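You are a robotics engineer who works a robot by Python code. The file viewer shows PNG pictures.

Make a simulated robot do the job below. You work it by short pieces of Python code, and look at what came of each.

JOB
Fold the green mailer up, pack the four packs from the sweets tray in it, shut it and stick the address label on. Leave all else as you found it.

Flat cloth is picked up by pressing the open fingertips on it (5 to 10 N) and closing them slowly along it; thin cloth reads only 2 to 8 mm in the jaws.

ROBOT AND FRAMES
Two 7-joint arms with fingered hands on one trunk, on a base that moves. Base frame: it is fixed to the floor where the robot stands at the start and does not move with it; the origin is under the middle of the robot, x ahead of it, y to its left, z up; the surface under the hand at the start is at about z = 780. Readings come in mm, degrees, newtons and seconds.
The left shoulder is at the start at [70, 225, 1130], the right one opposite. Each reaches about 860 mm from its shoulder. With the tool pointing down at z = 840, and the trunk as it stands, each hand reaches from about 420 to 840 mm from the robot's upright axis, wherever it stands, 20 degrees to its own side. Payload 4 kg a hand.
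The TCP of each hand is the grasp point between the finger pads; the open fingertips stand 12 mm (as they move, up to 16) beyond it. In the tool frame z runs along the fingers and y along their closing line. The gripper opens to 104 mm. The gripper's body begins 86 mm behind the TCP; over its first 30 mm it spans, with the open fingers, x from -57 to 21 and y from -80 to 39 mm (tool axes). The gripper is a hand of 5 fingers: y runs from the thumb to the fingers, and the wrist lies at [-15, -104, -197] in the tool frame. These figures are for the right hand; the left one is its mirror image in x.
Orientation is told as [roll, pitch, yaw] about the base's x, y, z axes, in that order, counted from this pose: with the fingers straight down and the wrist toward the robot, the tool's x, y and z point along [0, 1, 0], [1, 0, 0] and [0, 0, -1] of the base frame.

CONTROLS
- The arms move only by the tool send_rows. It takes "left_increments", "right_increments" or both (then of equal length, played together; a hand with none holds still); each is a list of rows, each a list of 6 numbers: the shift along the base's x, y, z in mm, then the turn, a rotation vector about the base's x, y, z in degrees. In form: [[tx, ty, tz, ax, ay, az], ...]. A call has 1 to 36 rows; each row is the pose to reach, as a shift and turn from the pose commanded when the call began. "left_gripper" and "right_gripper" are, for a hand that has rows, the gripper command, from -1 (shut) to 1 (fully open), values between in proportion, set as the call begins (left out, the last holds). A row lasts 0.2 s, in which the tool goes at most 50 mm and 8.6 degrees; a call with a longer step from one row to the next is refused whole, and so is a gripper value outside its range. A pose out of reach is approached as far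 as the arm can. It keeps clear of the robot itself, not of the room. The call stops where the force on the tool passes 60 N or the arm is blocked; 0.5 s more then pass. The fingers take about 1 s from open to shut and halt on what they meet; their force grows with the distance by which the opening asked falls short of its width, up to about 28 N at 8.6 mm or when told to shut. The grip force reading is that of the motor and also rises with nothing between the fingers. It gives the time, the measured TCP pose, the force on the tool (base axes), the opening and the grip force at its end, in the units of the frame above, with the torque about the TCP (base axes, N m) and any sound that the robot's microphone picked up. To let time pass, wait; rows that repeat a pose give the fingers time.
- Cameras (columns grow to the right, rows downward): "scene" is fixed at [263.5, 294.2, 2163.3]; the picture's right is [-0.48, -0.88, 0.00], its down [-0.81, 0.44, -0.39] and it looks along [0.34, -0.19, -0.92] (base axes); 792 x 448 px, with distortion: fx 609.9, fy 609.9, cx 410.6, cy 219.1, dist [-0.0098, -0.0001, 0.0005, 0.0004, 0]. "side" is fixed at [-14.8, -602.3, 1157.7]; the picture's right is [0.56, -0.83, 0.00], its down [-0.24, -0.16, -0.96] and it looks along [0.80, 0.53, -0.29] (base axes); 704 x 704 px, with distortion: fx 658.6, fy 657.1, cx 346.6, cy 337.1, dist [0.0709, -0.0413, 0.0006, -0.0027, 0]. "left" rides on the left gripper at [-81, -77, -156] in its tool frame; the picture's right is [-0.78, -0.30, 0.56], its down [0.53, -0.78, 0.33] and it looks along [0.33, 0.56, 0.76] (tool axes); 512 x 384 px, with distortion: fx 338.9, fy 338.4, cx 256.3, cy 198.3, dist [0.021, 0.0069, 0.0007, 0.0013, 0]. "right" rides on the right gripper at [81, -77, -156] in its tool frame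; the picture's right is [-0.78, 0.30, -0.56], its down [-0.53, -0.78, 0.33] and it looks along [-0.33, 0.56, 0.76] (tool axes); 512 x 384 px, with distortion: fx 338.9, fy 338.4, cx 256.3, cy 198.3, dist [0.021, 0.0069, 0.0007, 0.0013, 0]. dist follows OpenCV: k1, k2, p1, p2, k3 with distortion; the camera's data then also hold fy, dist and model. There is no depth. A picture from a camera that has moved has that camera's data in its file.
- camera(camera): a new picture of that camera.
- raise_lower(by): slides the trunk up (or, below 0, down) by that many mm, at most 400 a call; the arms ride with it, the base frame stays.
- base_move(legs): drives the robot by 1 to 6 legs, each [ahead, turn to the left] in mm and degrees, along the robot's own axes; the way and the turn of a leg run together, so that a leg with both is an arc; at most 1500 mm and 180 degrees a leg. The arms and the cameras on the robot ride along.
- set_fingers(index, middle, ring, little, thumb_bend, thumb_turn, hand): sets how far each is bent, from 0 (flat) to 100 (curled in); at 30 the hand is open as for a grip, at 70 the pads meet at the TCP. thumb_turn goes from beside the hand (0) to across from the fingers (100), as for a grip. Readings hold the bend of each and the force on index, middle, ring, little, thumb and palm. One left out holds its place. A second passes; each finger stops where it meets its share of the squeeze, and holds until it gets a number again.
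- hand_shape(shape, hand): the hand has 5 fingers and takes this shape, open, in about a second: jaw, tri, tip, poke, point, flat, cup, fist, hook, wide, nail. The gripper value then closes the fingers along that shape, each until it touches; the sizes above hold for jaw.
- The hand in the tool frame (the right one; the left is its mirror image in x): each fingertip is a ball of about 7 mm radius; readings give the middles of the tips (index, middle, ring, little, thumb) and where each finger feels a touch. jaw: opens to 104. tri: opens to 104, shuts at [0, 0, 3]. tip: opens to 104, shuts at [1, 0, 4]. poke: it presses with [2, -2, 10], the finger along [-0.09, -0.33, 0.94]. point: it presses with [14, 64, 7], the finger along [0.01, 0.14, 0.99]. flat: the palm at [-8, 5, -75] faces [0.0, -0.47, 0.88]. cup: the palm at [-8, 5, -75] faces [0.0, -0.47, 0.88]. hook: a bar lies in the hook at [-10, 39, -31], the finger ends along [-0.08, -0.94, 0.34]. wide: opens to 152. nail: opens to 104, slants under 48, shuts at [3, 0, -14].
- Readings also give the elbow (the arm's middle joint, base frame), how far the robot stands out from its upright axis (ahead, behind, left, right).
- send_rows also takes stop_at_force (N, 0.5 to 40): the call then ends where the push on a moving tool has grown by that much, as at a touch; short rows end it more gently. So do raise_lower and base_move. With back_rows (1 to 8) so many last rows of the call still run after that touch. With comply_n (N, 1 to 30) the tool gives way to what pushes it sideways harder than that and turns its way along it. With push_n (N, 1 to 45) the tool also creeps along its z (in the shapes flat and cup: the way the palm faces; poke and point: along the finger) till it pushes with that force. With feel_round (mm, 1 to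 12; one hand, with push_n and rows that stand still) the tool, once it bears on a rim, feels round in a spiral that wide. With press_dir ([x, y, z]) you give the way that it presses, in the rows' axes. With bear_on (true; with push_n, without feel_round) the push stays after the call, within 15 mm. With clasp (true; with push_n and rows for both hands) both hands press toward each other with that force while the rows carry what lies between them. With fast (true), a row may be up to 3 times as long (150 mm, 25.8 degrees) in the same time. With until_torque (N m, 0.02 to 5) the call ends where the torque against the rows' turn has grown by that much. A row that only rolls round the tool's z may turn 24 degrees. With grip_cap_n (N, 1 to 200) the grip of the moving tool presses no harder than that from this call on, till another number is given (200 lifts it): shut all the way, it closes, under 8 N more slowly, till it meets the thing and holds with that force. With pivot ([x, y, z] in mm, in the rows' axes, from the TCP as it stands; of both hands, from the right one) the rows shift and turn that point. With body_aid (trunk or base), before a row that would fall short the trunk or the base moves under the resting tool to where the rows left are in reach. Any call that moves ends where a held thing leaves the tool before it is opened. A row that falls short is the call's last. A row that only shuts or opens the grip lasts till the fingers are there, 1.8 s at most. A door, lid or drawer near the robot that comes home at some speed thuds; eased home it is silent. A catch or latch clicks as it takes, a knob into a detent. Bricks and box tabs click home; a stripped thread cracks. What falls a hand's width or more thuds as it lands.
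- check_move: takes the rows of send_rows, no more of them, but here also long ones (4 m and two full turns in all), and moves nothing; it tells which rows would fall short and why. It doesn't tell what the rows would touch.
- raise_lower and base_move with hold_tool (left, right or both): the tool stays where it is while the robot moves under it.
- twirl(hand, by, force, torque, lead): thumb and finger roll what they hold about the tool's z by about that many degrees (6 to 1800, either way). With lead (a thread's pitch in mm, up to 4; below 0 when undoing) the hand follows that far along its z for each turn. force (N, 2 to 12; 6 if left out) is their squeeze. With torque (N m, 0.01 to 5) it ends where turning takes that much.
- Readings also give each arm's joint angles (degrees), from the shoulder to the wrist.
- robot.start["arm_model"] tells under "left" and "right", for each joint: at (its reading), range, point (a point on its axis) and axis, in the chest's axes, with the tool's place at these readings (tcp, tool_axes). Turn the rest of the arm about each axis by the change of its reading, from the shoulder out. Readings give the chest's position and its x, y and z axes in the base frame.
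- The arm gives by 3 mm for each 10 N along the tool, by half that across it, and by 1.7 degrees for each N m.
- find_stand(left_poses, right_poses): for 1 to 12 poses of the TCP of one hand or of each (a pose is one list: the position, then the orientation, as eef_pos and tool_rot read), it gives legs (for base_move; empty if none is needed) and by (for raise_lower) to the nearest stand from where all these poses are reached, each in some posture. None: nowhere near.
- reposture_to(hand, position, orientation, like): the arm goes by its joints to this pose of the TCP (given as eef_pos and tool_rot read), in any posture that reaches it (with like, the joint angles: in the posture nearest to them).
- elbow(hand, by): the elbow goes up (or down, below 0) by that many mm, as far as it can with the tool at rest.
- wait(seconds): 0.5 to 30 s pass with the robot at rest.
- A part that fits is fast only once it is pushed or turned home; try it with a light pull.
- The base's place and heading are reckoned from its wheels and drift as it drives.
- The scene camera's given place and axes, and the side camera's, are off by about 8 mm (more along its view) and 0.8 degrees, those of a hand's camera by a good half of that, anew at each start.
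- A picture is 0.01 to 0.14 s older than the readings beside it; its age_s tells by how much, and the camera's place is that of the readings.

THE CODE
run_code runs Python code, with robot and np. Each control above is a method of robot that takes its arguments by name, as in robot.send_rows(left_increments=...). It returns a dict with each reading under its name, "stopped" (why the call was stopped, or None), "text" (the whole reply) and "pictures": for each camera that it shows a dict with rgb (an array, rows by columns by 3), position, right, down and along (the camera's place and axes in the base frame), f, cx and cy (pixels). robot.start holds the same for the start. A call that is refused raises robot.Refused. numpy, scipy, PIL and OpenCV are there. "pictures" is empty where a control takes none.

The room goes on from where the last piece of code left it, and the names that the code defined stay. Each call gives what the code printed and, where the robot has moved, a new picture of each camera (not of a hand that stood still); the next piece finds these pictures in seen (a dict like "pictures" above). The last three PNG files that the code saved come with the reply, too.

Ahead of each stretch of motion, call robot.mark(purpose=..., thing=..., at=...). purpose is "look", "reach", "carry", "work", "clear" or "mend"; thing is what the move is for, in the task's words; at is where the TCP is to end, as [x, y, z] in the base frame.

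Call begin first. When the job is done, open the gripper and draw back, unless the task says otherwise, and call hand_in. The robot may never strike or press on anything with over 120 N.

Request:
begin()

```text
The code runs in /workdir/runs/start0.
clock: 0.0
left_eef_pos: [585.7, -15.6, 1075.3]
left_tool_rot: [0.0, 0.0, -0.1]
left_contact_force: [-0.5, 0.4, -0.2]
left_torque: [-0.01, -0.01, -0.02]
left_finger_gap: 103.6
left_grasp_force: 0.0
left_shape: jaw
left_bend: [30.0, 30.0, 30.0, 30.0, 30.0, 97.0]
left_finger forces: [0.1, 0.1, 0.0, 0.1, 0.1, 0.1]
left_fingertips: [[-5.4, 57.8, 3.0], [11.4, 58.8, 4.6], [27.9, 59.6, -0.5], [43.3, 57.2, -19.1], [-0.3, -58.5, 2.5]]
left_joint angles: [75.7, -0.3, -43.0, 87.5, 27.9, -115.2, 48.8]
left_elbow: [391.0, 208.4, 1062.9]
right_eef_pos: [428.0, -333.2, 1043.7]
right_tool_rot: [0.0, 0.0, -0.1]
right_contact_force: [-0.2, -0.9, 0.7]
right_torque: [0.01, 0.03, 0.0]
right_finger_gap: 103.4
right_grasp_force: 0.0
right_shape: jaw
right_bend: [30.0, 30.0, 30.0, 30.0, 30.0, 97.0]
right_finger forces: [0.0, 0.0, 0.0, 0.0, 0.0, 0.1]
right_fingertips: [[5.9, 58.6, 2.8], [-10.9, 58.9, 4.4], [-27.5, 59.2, 0.7], [-42.4, 56.5, -19.9], [0.3, -59.0, 1.9]]
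right_joint angles: [8.4, 123.8, -1.7, 130.7, 93.5, -45.7, 47.7]
right_elbow: [64.2, -502.7, 1312.8]
trunk travel left (down, up): [-625.0, 315.0]
robot x, y, heading: [-1.8, 2.3, -0.2]
stands out: [661.0, 270.0, 308.0, 581.0]
chest position: [0.3, 0.4, 1129.3]
chest axes: [[1.0, 0.0, -0.0002], [0.0, 1.0, 0.0002], [0.0002, -0.0002, 1.0]]
at 0 s; pictures: scene, right, left, side
```

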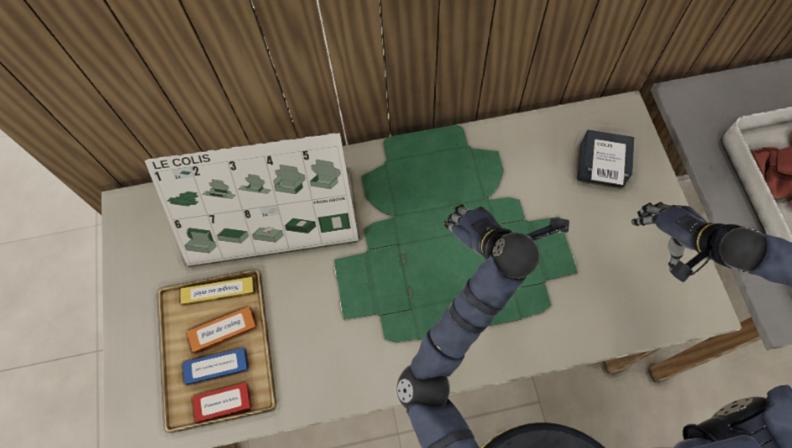

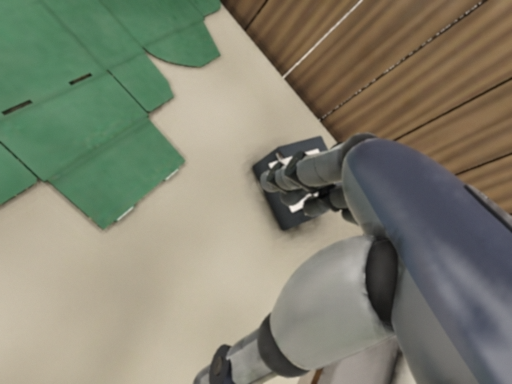

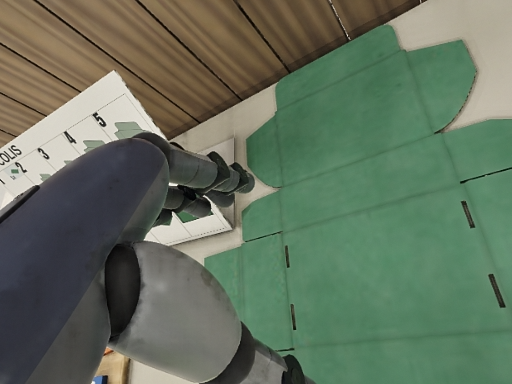

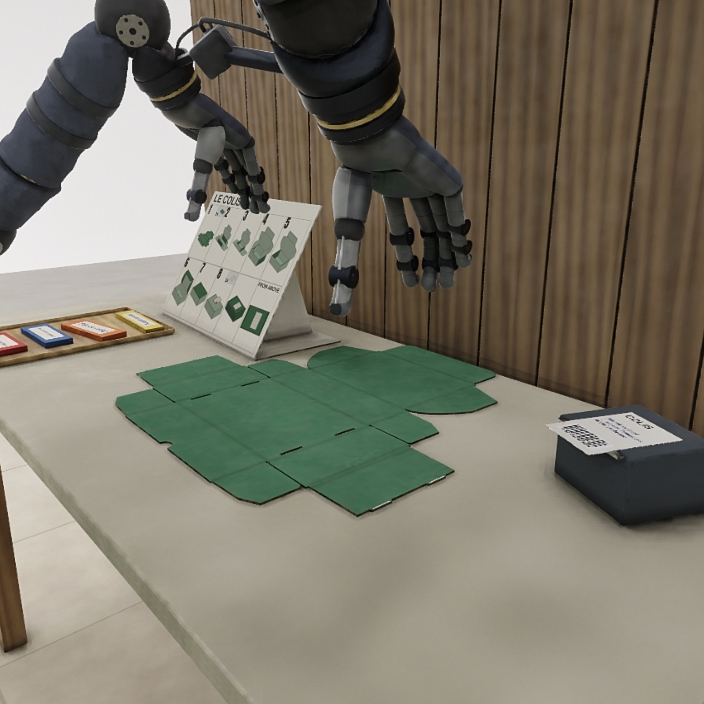

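```python
import numpy as np, cv2, os, json
from PIL import Image
print(os.getcwd())
S=robot.start
print(S.keys())
for k,v in S['pictures'].items():
    print(k,{a:(b if a!='rgb' else b.shape) for a,b in v.items()})
print(S['arm_model'])
def crop(p,box,s,name):
    im=Image.fromarray(p['rgb'] if isinstance(p,dict) else p).crop(box)
    im=im.resize((int(im.width*s),int(im.height*s)),Image.LANCZOS); im.save(name); return name
P0=S['pictures']
crop(P0['scene'],(135,120,375,280),5,'card_scene.png')
crop(P0['side'],(150,180,340,370),6,'card_side.png')
crop(P0['scene'],(320,110,660,360),4,'blank_scene.png')
```

```text
/workdir/runs/start0
dict_keys(['stopped', 'text', 'clock', 'left_eef_pos', 'left_tool_rot', 'left_contact_force', 'left_torque', 'left_finger_gap', 'left_grasp_force', 'left_shape', 'left_bend', 'left_finger forces', 'left_fingertips', 'left_joint angles', 'left_elbow', 'right_eef_pos', 'right_tool_rot', 'right_contact_force', 'right_torque', 'right_finger_gap', 'right_grasp_force', 'right_shape', 'right_bend', 'right_finger forces', 'right_fingertips', 'right_joint angles', 'right_elbow', 'trunk travel left (down, up)', 'robot x, y, heading', 'stands out', 'chest position', 'chest axes', 'pictures', 'arm_model'])
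scene {'position': array([ 263.5,  294.2, 2163.3]), 'right': array([-0.4763, -0.8793,  0.    ]), 'down': array([-0.8089,  0.4382, -0.392 ]), 'along': array([ 0.3447, -0.1867, -0.92  ]), 'f': 609.9, 'cx': 410.6, 'cy': 219.1, 'fy': 609.9, 'dist': array([-0.0098, -0.0001,  0.0005,  0.0004,  0.    ]), 'model': 'radial', 'age_s': 0.101, 'rgb': (448, 792, 3)}
right {'position': array([ 351.2, -253.4, 1199.7]), 'right': array([ 0.2978, -0.7755,  0.5566]), 'down': array([-0.7766, -0.536 , -0.3312]), 'along': array([ 0.5553, -0.3336, -0.7618]), 'f': 338.9, 'cx': 256.3, 'cy': 198.3, 'fy': 338.4, 'dist': array([0.021 , 0.0069, 0.0007, 0.0013, 0.    ]), 'model': 'radial', 'age_s': 0.116, 'rgb': (384, 512, 3)}
left {'position': array([ 507.7,  -98.6, 1231.3]), 'right': array([-0.2956, -0.777 , -0.5558]), 'down': array([-0.7774,  0.5337, -0.3328]), 'along': array([ 0.5552,  0.3337, -0.7618]), 'f': 338.9, 'cx': 256.3, 'cy': 198.3, 'fy': 338.4, 'dist': array([0.021 , 0.0069, 0.0007, 0.0013, 0.    ]), 'model': 'radial', 'age_s': 0.123, 'rgb': (384, 512, 3)}
side {'position': array([ -14.8, -602.3, 1157.7]), 'right': array([ 0.5557, -0.8314,  0.    ]), 'down': array([-0.2372, -0.1585, -0.9584]), 'along': array([ 0.7968,  0.5326, -0.2853]), 'f': 658.6, 'cx': 346.6, 'cy': 337.1, 'fy': 657.1, 'dist': array([ 0.0709, -0.0413,  0.0006, -0.0027,  0.    ]), 'model': 'radial', 'age_s': 0.109, 'rgb': (704, 704, 3)}
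{'left': {'at': [75.7, -0.29, -42.95, 87.45, 27.88, -115.17, 48.8], 'range': [[-66.0, 170.0], [-23.0, 147.0], [-147.0, 147.0], [2.0, 144.0], [-164.0, 164.0], [-115.0, 115.0], [-172.0, 172.0]], 'point': [[69.8, 155.2, 0.1], [69.8, 225.2, 0.0], [165.7, 224.7, -24.4], [393.1, 209.9, -67.2], [434.2, 142.8, -3.5], [480.6, -0.7, 143.8], [513.7, -0.7, 99.9]], 'axis': [[0.0, -1.0, 0.0002], [0.2468, 0.0002, 0.9691], [-0.969, 0.0051, 0.2468], [-0.1718, -0.732, -0.6593], [-0.2202, 0.6808, -0.6986], [-0.6009, -0.6588, -0.4527], [-0.6018, 0.0002, 0.7986]], 'slides': [False, False, False, False, False, False, False], 'tcp': [585.1, -15.7, -53.5], 'tool_axes': [[0.0, 1.0, -0.0002], [1.0, 0.0, 0.0], [0.0, -0.0002, -1.0]]}, 'right': {'at': [8.35, 123.85, -1.68, 130.75, 93.5, -45.72, 47.72], 'range': [[-66.0, 170.0], [-23.0, 147.0], [-147.0, 147.0], [2.0, 144.0], [-164.0, 164.0], [-115.0, 115.0], [-172.0, 172.0]], 'point': [[69.8, -154.8, 0.1], [69.8, -224.8, 0.1], [61.8, -307.0, 54.7], [62.9, -499.2, 184.4], [154.5, -459.4, 167.8], [324.1, -347.8, 111.3], [357.2, -347.8, 67.4]], 'axis': [[0.0, -1.0, 0.0002], [-0.9894, 0.0, -0.1454], [-0.081, -0.8304, 0.5512], [-0.0917, 0.5569, 0.8255], [0.8047, 0.5297, -0.2679], [0.591, -0.6725, 0.4455], [0.6018, -0.0001, -0.7986]], 'slides': [False, False, False, False, False, False, False], 'tcp': [428.6, -332.8, -85.9], 'tool_axes': [[-0.0001, 1.0, -0.0003], [1.0, 0.0001, 0.0], [0.0, -0.0003, -1.0]]}}
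at 0 s; pictures: card_scene.png, card_side.png, blank_scene.png
```

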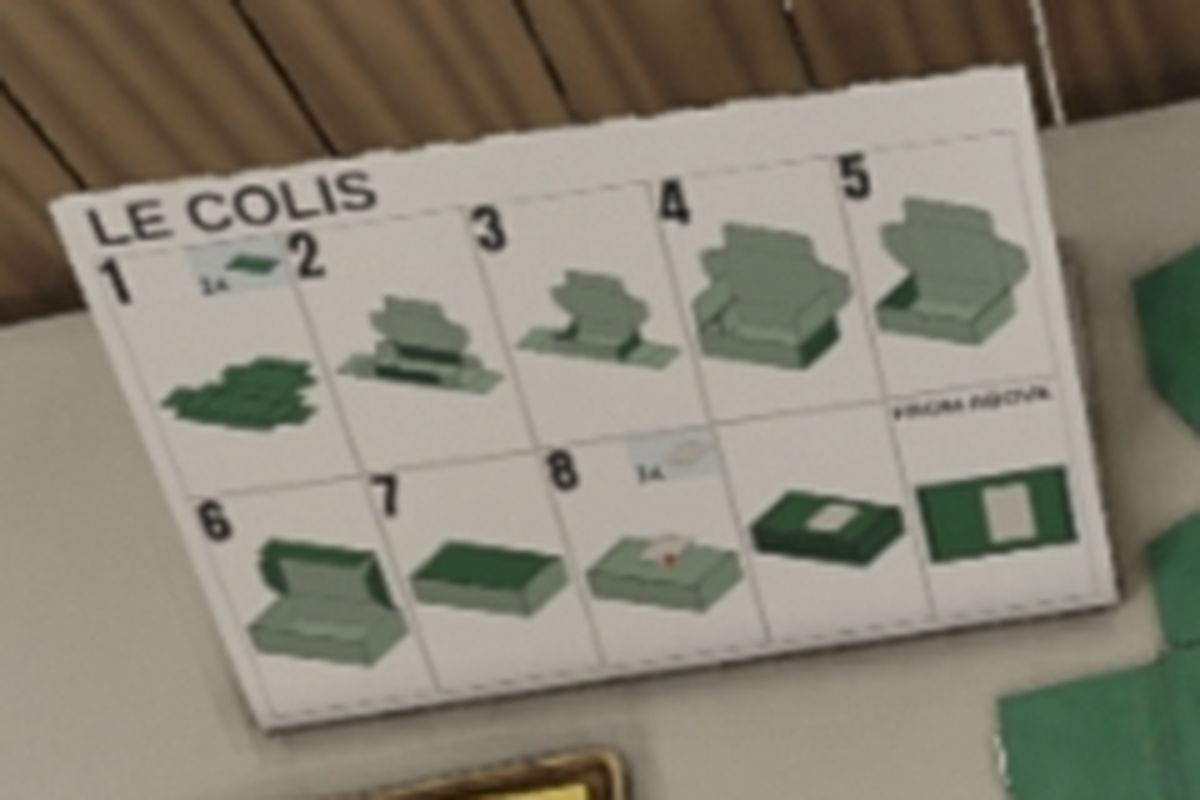

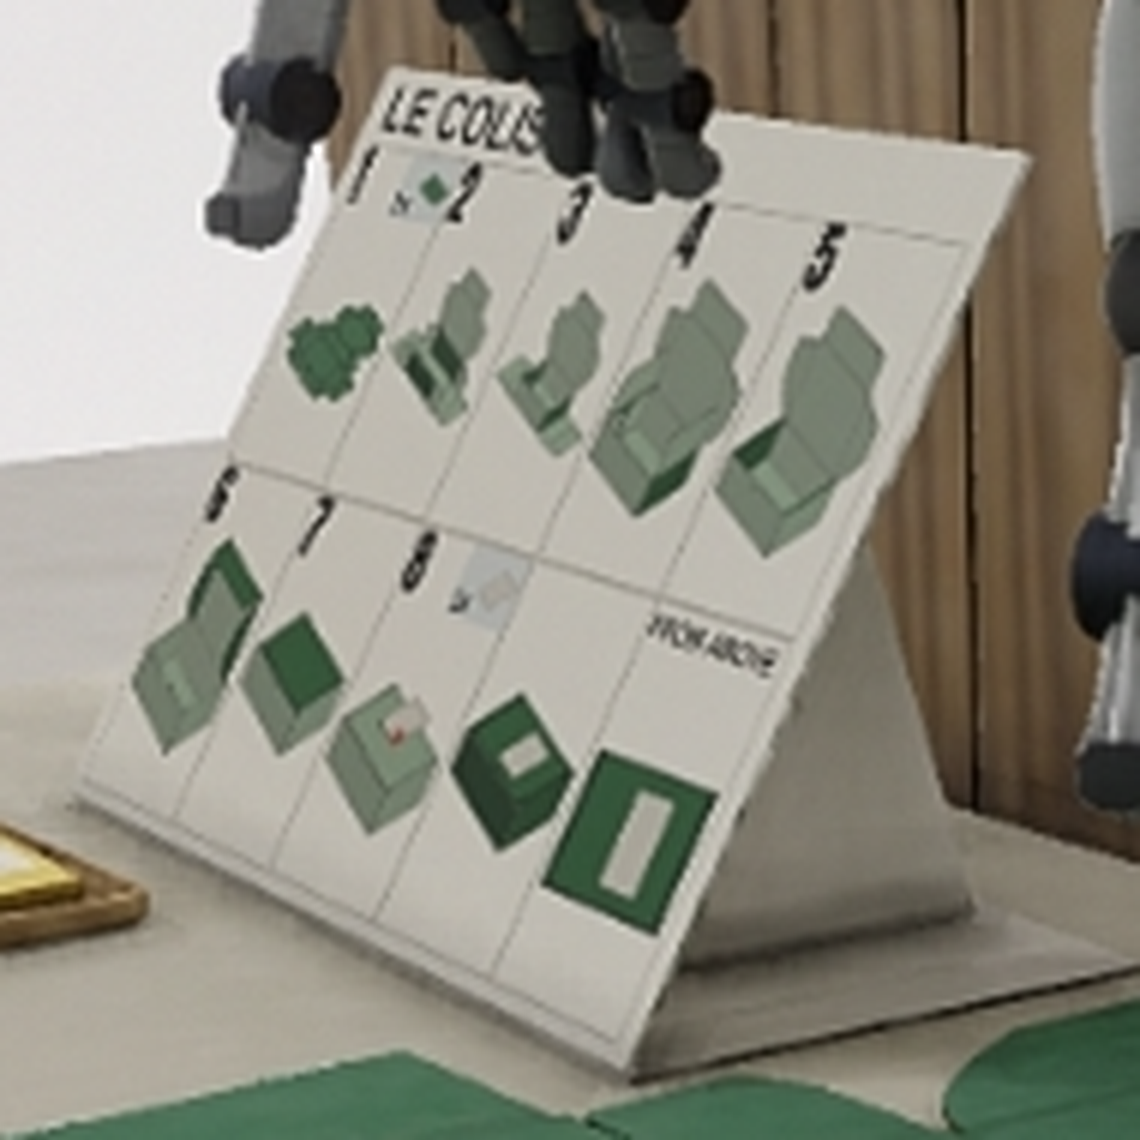

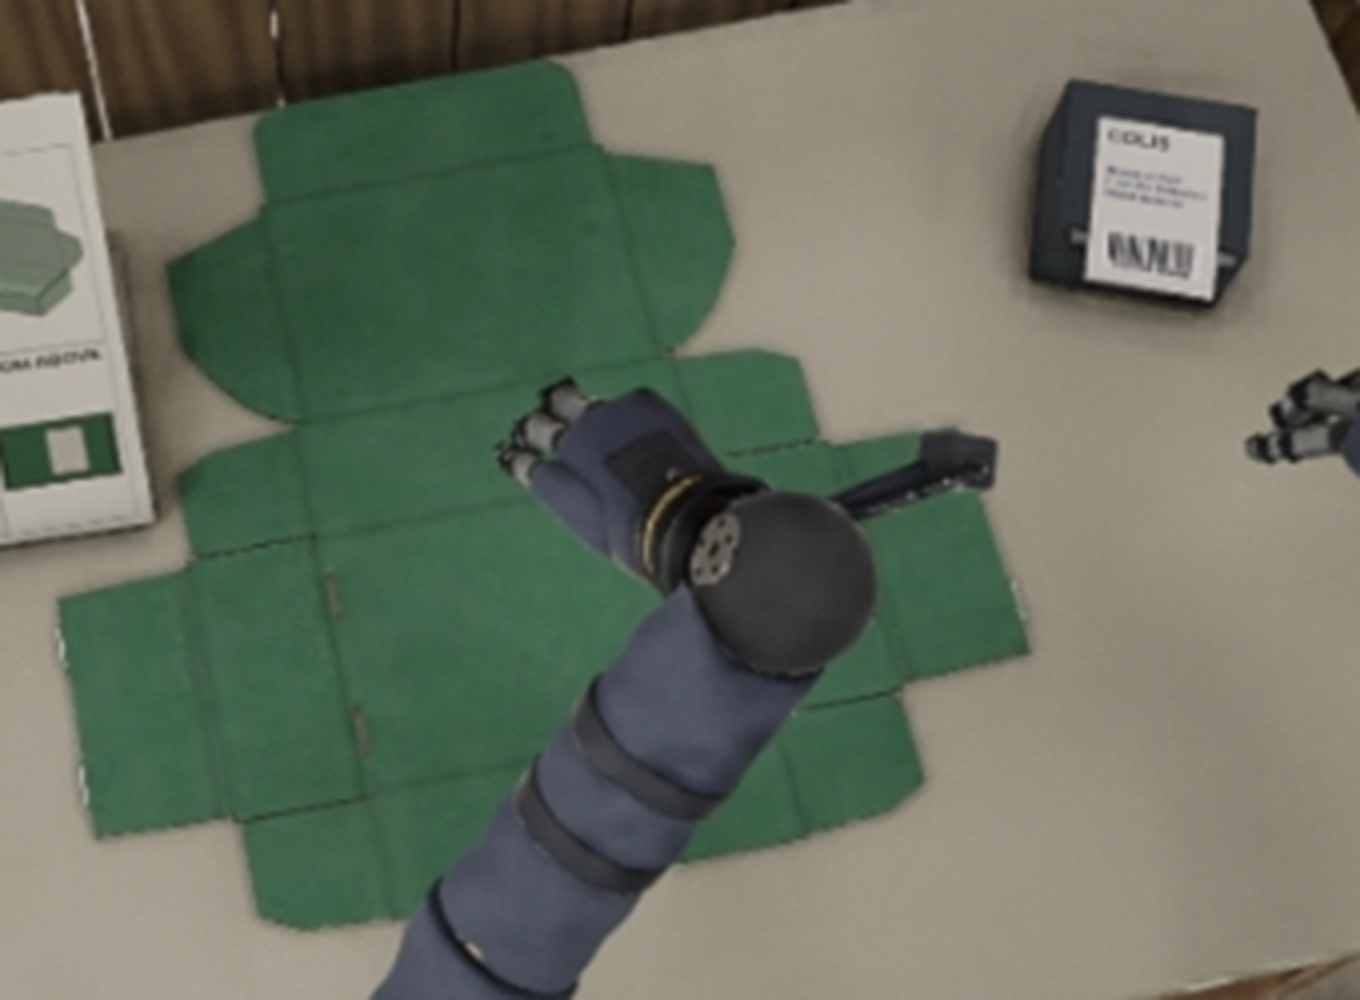

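```python
from scipy.spatial.transform import Rotation as Rot
from PIL import ImageDraw
def camK(p): return np.array([[p['f'],0,p['cx']],[0,p.get('fy',p['f']),p['cy']],[0,0,1.]])
def camR(p): return np.array([p['right'],p['down'],p['along']],float)
def proj(p,X):
    X=np.asarray(X,float); sh=X.shape[:-1]
    Xc=(X.reshape(-1,3)-p['position'])@camR(p).T
    z=np.maximum(Xc[:,2],1e-3)
    x=Xc[:,0]/z; y=Xc[:,1]/z
    k1,k2,p1,p2,k3=p['dist']; r2=x*x+y*y
    r2c=np.minimum(r2,2.5)
    d=1+k1*r2c+k2*r2c**2+k3*r2c**3
    xd=x*d+2*p1*x*y+p2*(r2+2*x*x); yd=y*d+p1*(r2+2*y*y)+2*p2*x*y
    return np.stack([p['f']*xd+p['cx'],p.get('fy',p['f'])*yd+p['cy']],-1).reshape(sh+(2,))
def ray(p,uv):
    n=cv2.undistortPoints(np.array(uv,float).reshape(-1,1,2),camK(p),np.array(p['dist'],float)).reshape(-1,2)
    d=np.c_[n,np.ones(len(n))]@camR(p)
    return d/np.linalg.norm(d,axis=1,keepdims=True)
def back(p,uv,z=780):
    d=ray(p,uv); t=(z-p['position'][2])/d[:,2]
    return (p['position']+d*t[:,None]).squeeze()
def tri(pairs):
    A=np.zeros((3,3));b=np.zeros(3)
    for p,uv in pairs:
        d=ray(p,uv)[0]; M=np.eye(3)-np.outer(d,d); A+=M;b+=M@p['position']
    X=np.linalg.solve(A,b)
    return X,[np.round(proj(p,X)-uv,1) for p,uv in pairs]
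def topview(p,x0,x1,y0,y1,z=780,s=2,name=None,grid=50,O=np.zeros(2),ang=0):
    # picture: up=+x, right=-y in frame (O,ang)
    H=int((x1-x0)*s);W=int((y1-y0)*s)
    xs=x1-(np.arange(H)+.5)/s; ys=y1-(np.arange(W)+.5)/s
    XX,YY=np.meshgrid(xs,ys,indexing='ij')
    c,sn=np.cos(np.radians(ang)),np.sin(np.radians(ang))
    X=np.stack([O[0]+c*XX-sn*YY,O[1]+sn*XX+c*YY,np.full_like(XX,z)],-1)
    uv=proj(p,X).astype(np.float32)
    im=cv2.remap(p['rgb'],uv[...,0],uv[...,1],cv2.INTER_CUBIC)
    I=Image.fromarray(im)
    if grid:
        d=ImageDraw.Draw(I,'RGBA')
        for x in range(int(np.ceil(x0/grid))*grid,int(x1)+1,grid):
            d.line([(0,(x1-x)*s),(W,(x1-x)*s)],fill=(255,255,0,70)); d.text((2,(x1-x)*s),str(x),fill=(255,0,0))
        for y in range(int(np.ceil(y0/grid))*grid,int(y1)+1,grid):
            d.line([((y1-y)*s,0),((y1-y)*s,H)],fill=(255,255,0,70)); d.text(((y1-y)*s+2,2),str(y),fill=(255,0,0))
    if name: I.save(name)
    return I
topview(P0['scene'],200,1150,-650,850,s=0.9,name='t_scene.png',grid=100)
topview(P0['side'],300,1000,-450,400,s=1.5,name='t_side.png')
topview(P0['left'],300,1000,-450,400,s=1.5,name='t_left.png')
```

```text
at 0 s; pictures: t_scene.png, t_side.png, t_left.png
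```

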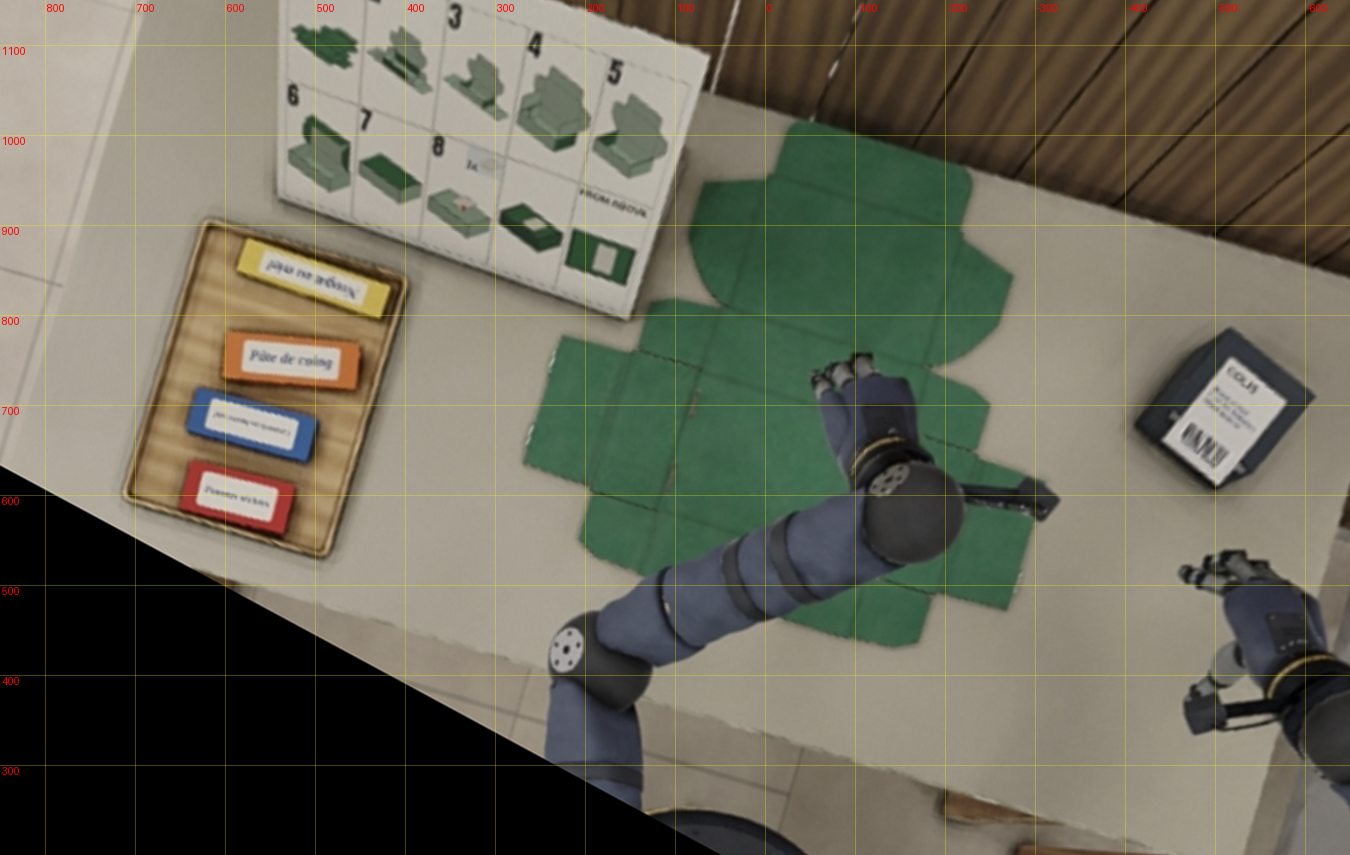

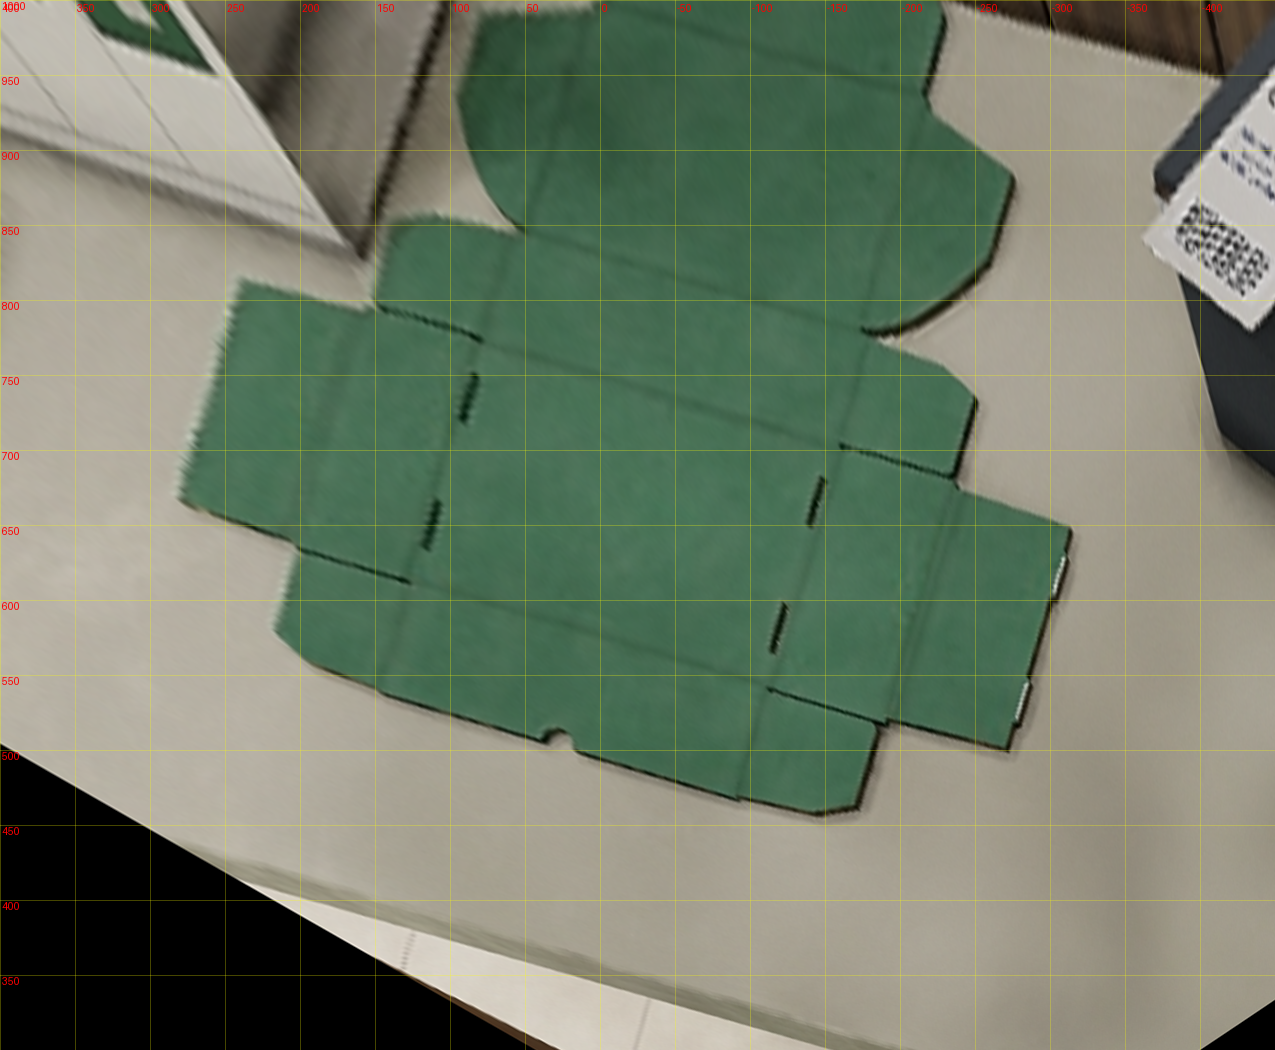

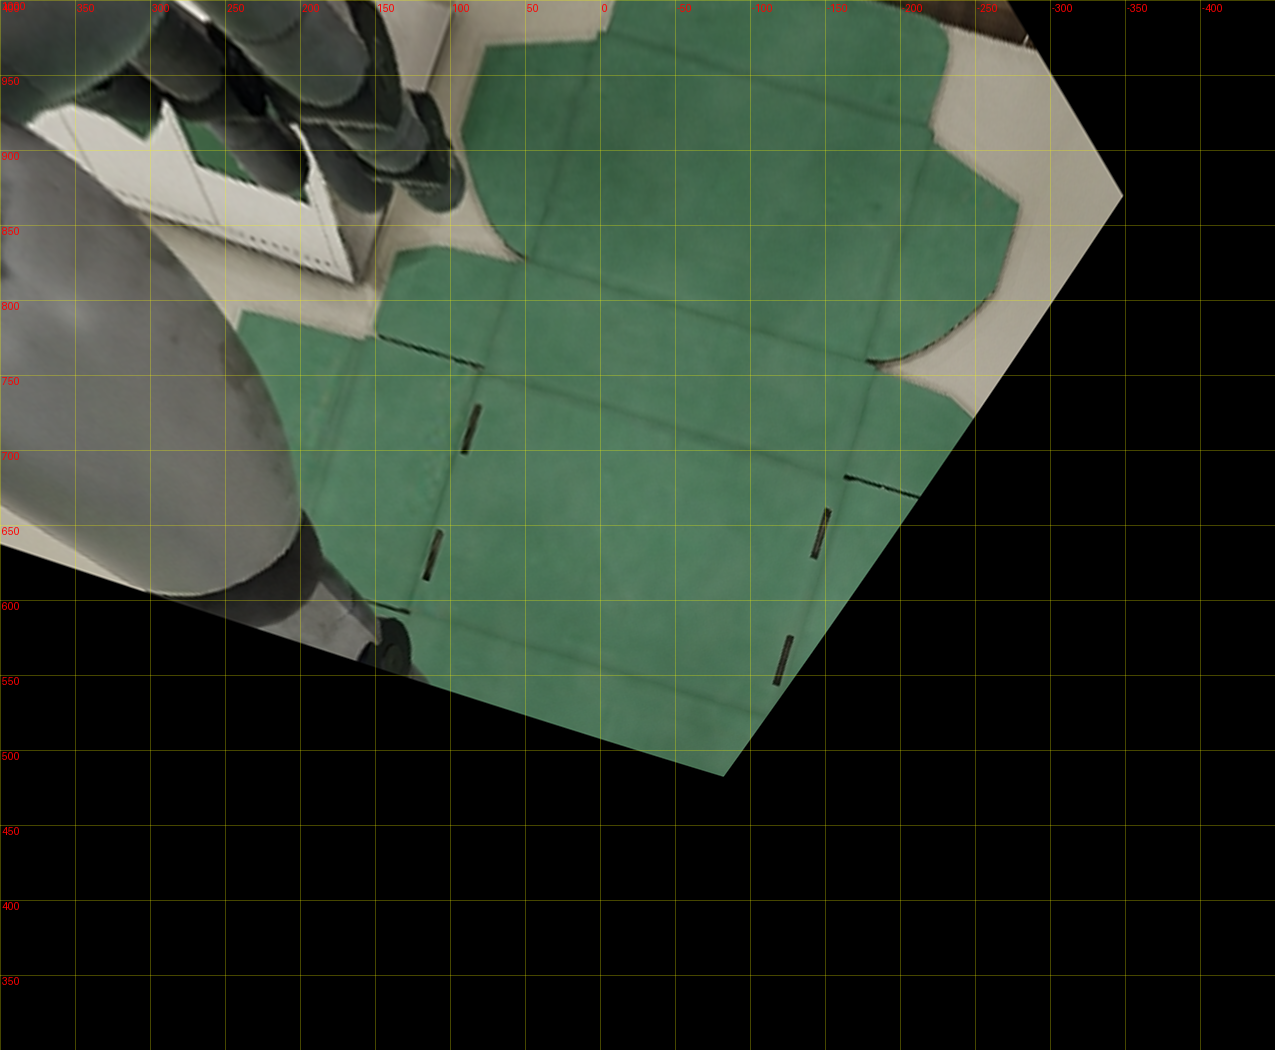

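```python
O=np.array([637.,-18.]);A=-16.3
topview(P0['left'],-200,420,-330,330,z=783,s=2,name='t_left.png',O=O,ang=A,grid=20)
topview(P0['side'],-200,440,-330,330,z=783,s=2,name='t_side.png',O=O,ang=A,grid=20)
topview(P0['right'],-200,420,-560,100,z=783,s=2,name='t_right.png',O=O,ang=A,grid=20)
```

```text
at 0 s; pictures: t_left.png, t_side.png, t_right.png
```

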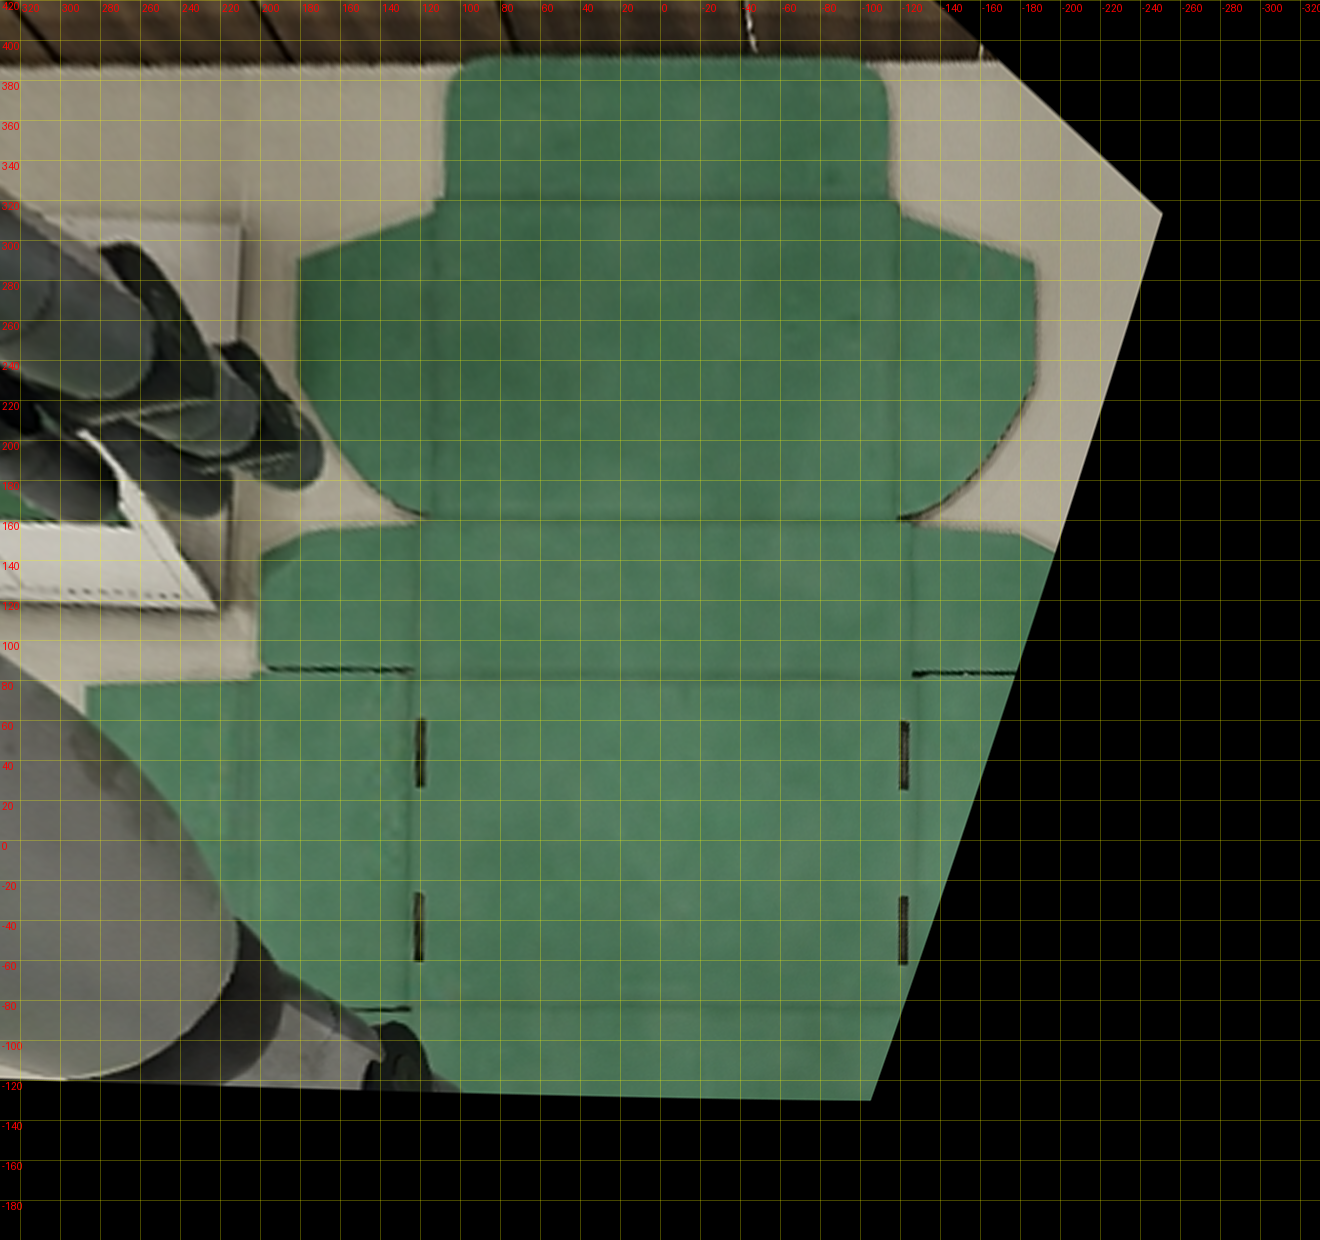

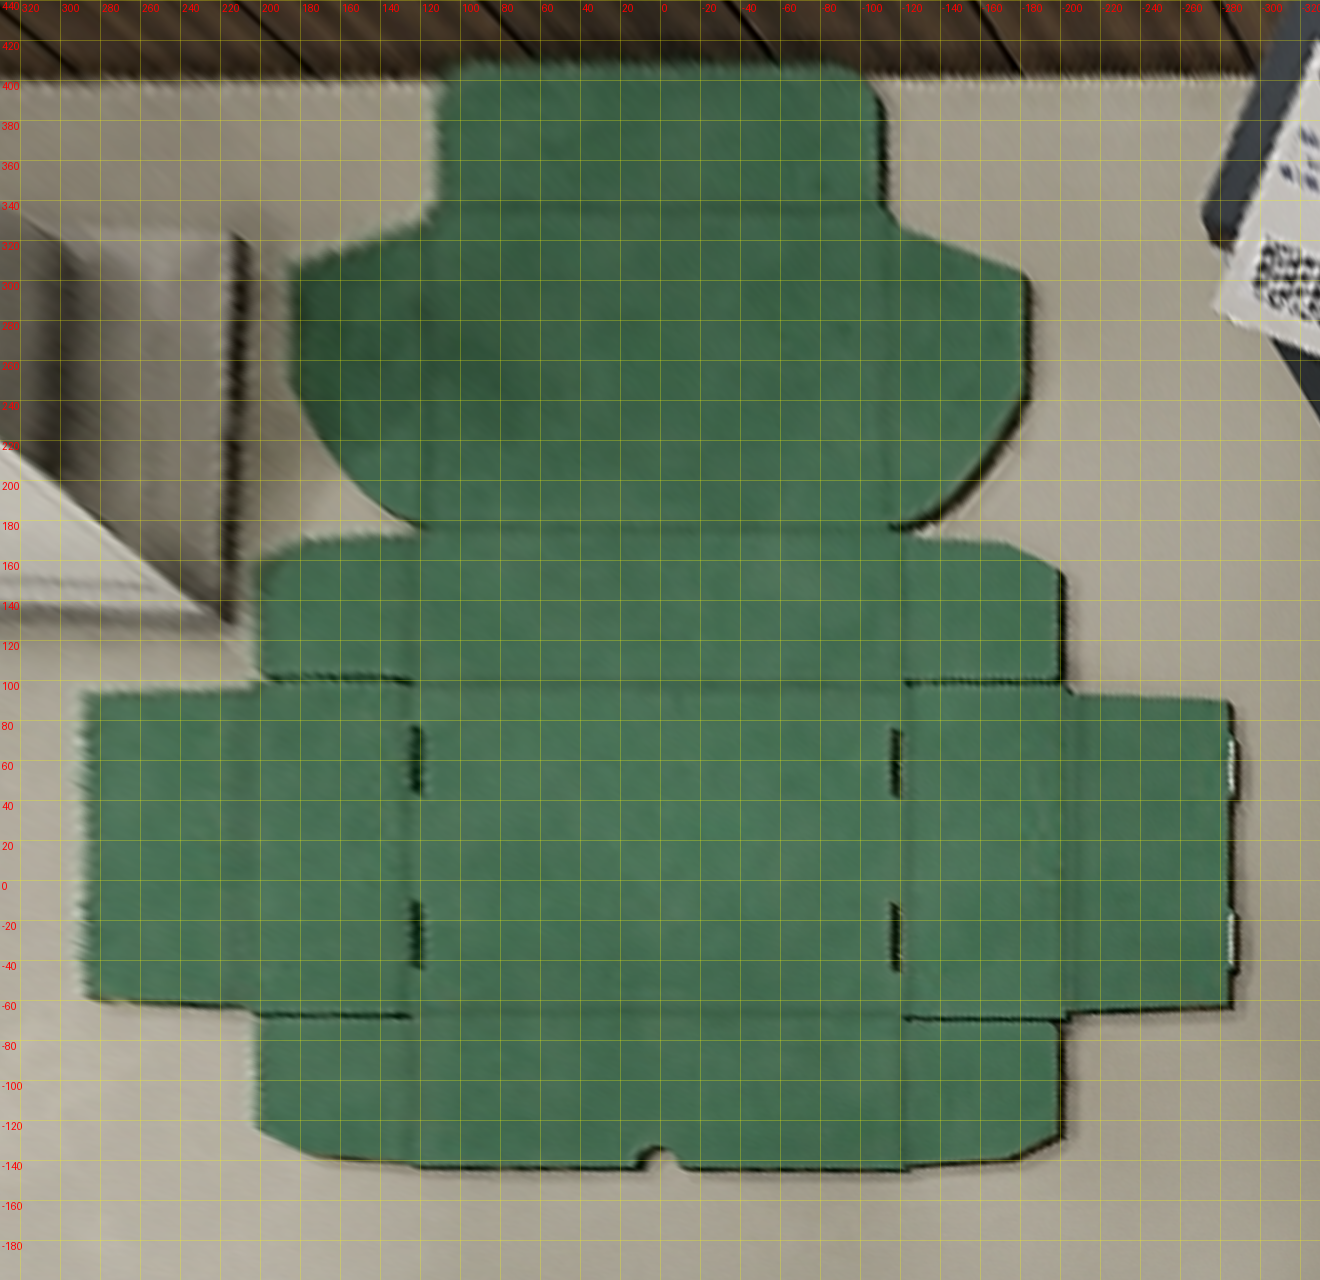

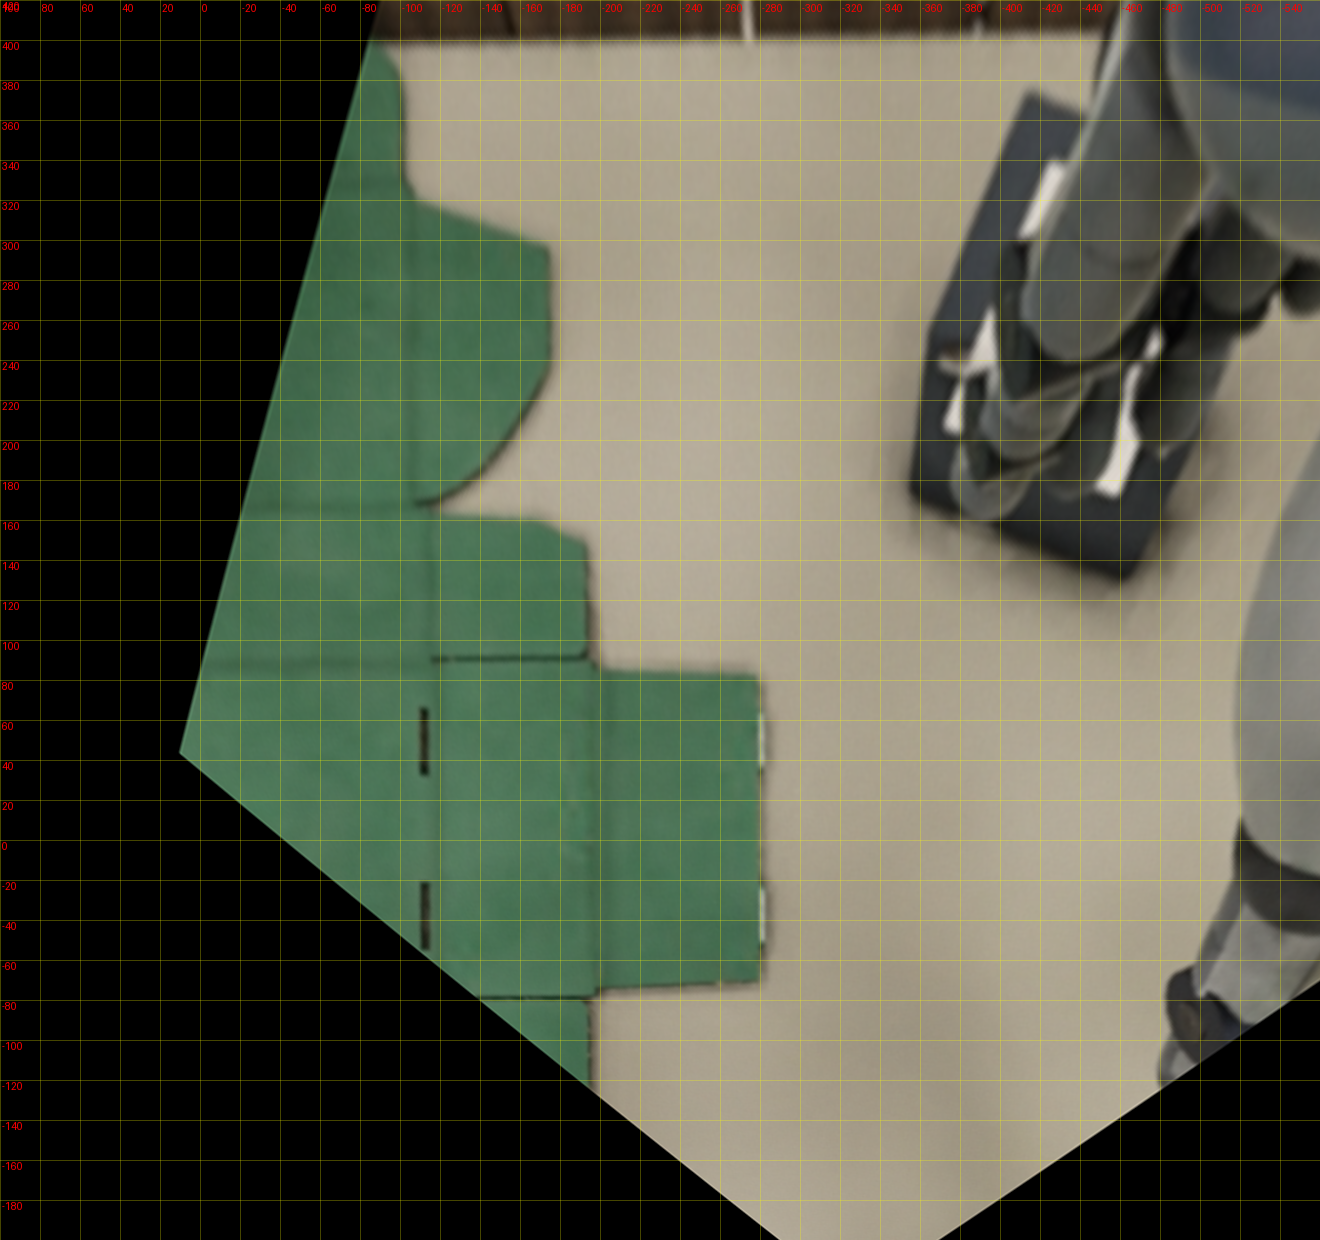

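```python
crop(P0['side'],(290,80,500,330),5,'a.png')
crop(P0['side'],(220,400,480,540),5,'b.png')
crop(P0['side'],(520,380,704,550),6,'c.png')
```

```text
at 0 s; pictures: a.png, b.png, c.png
```

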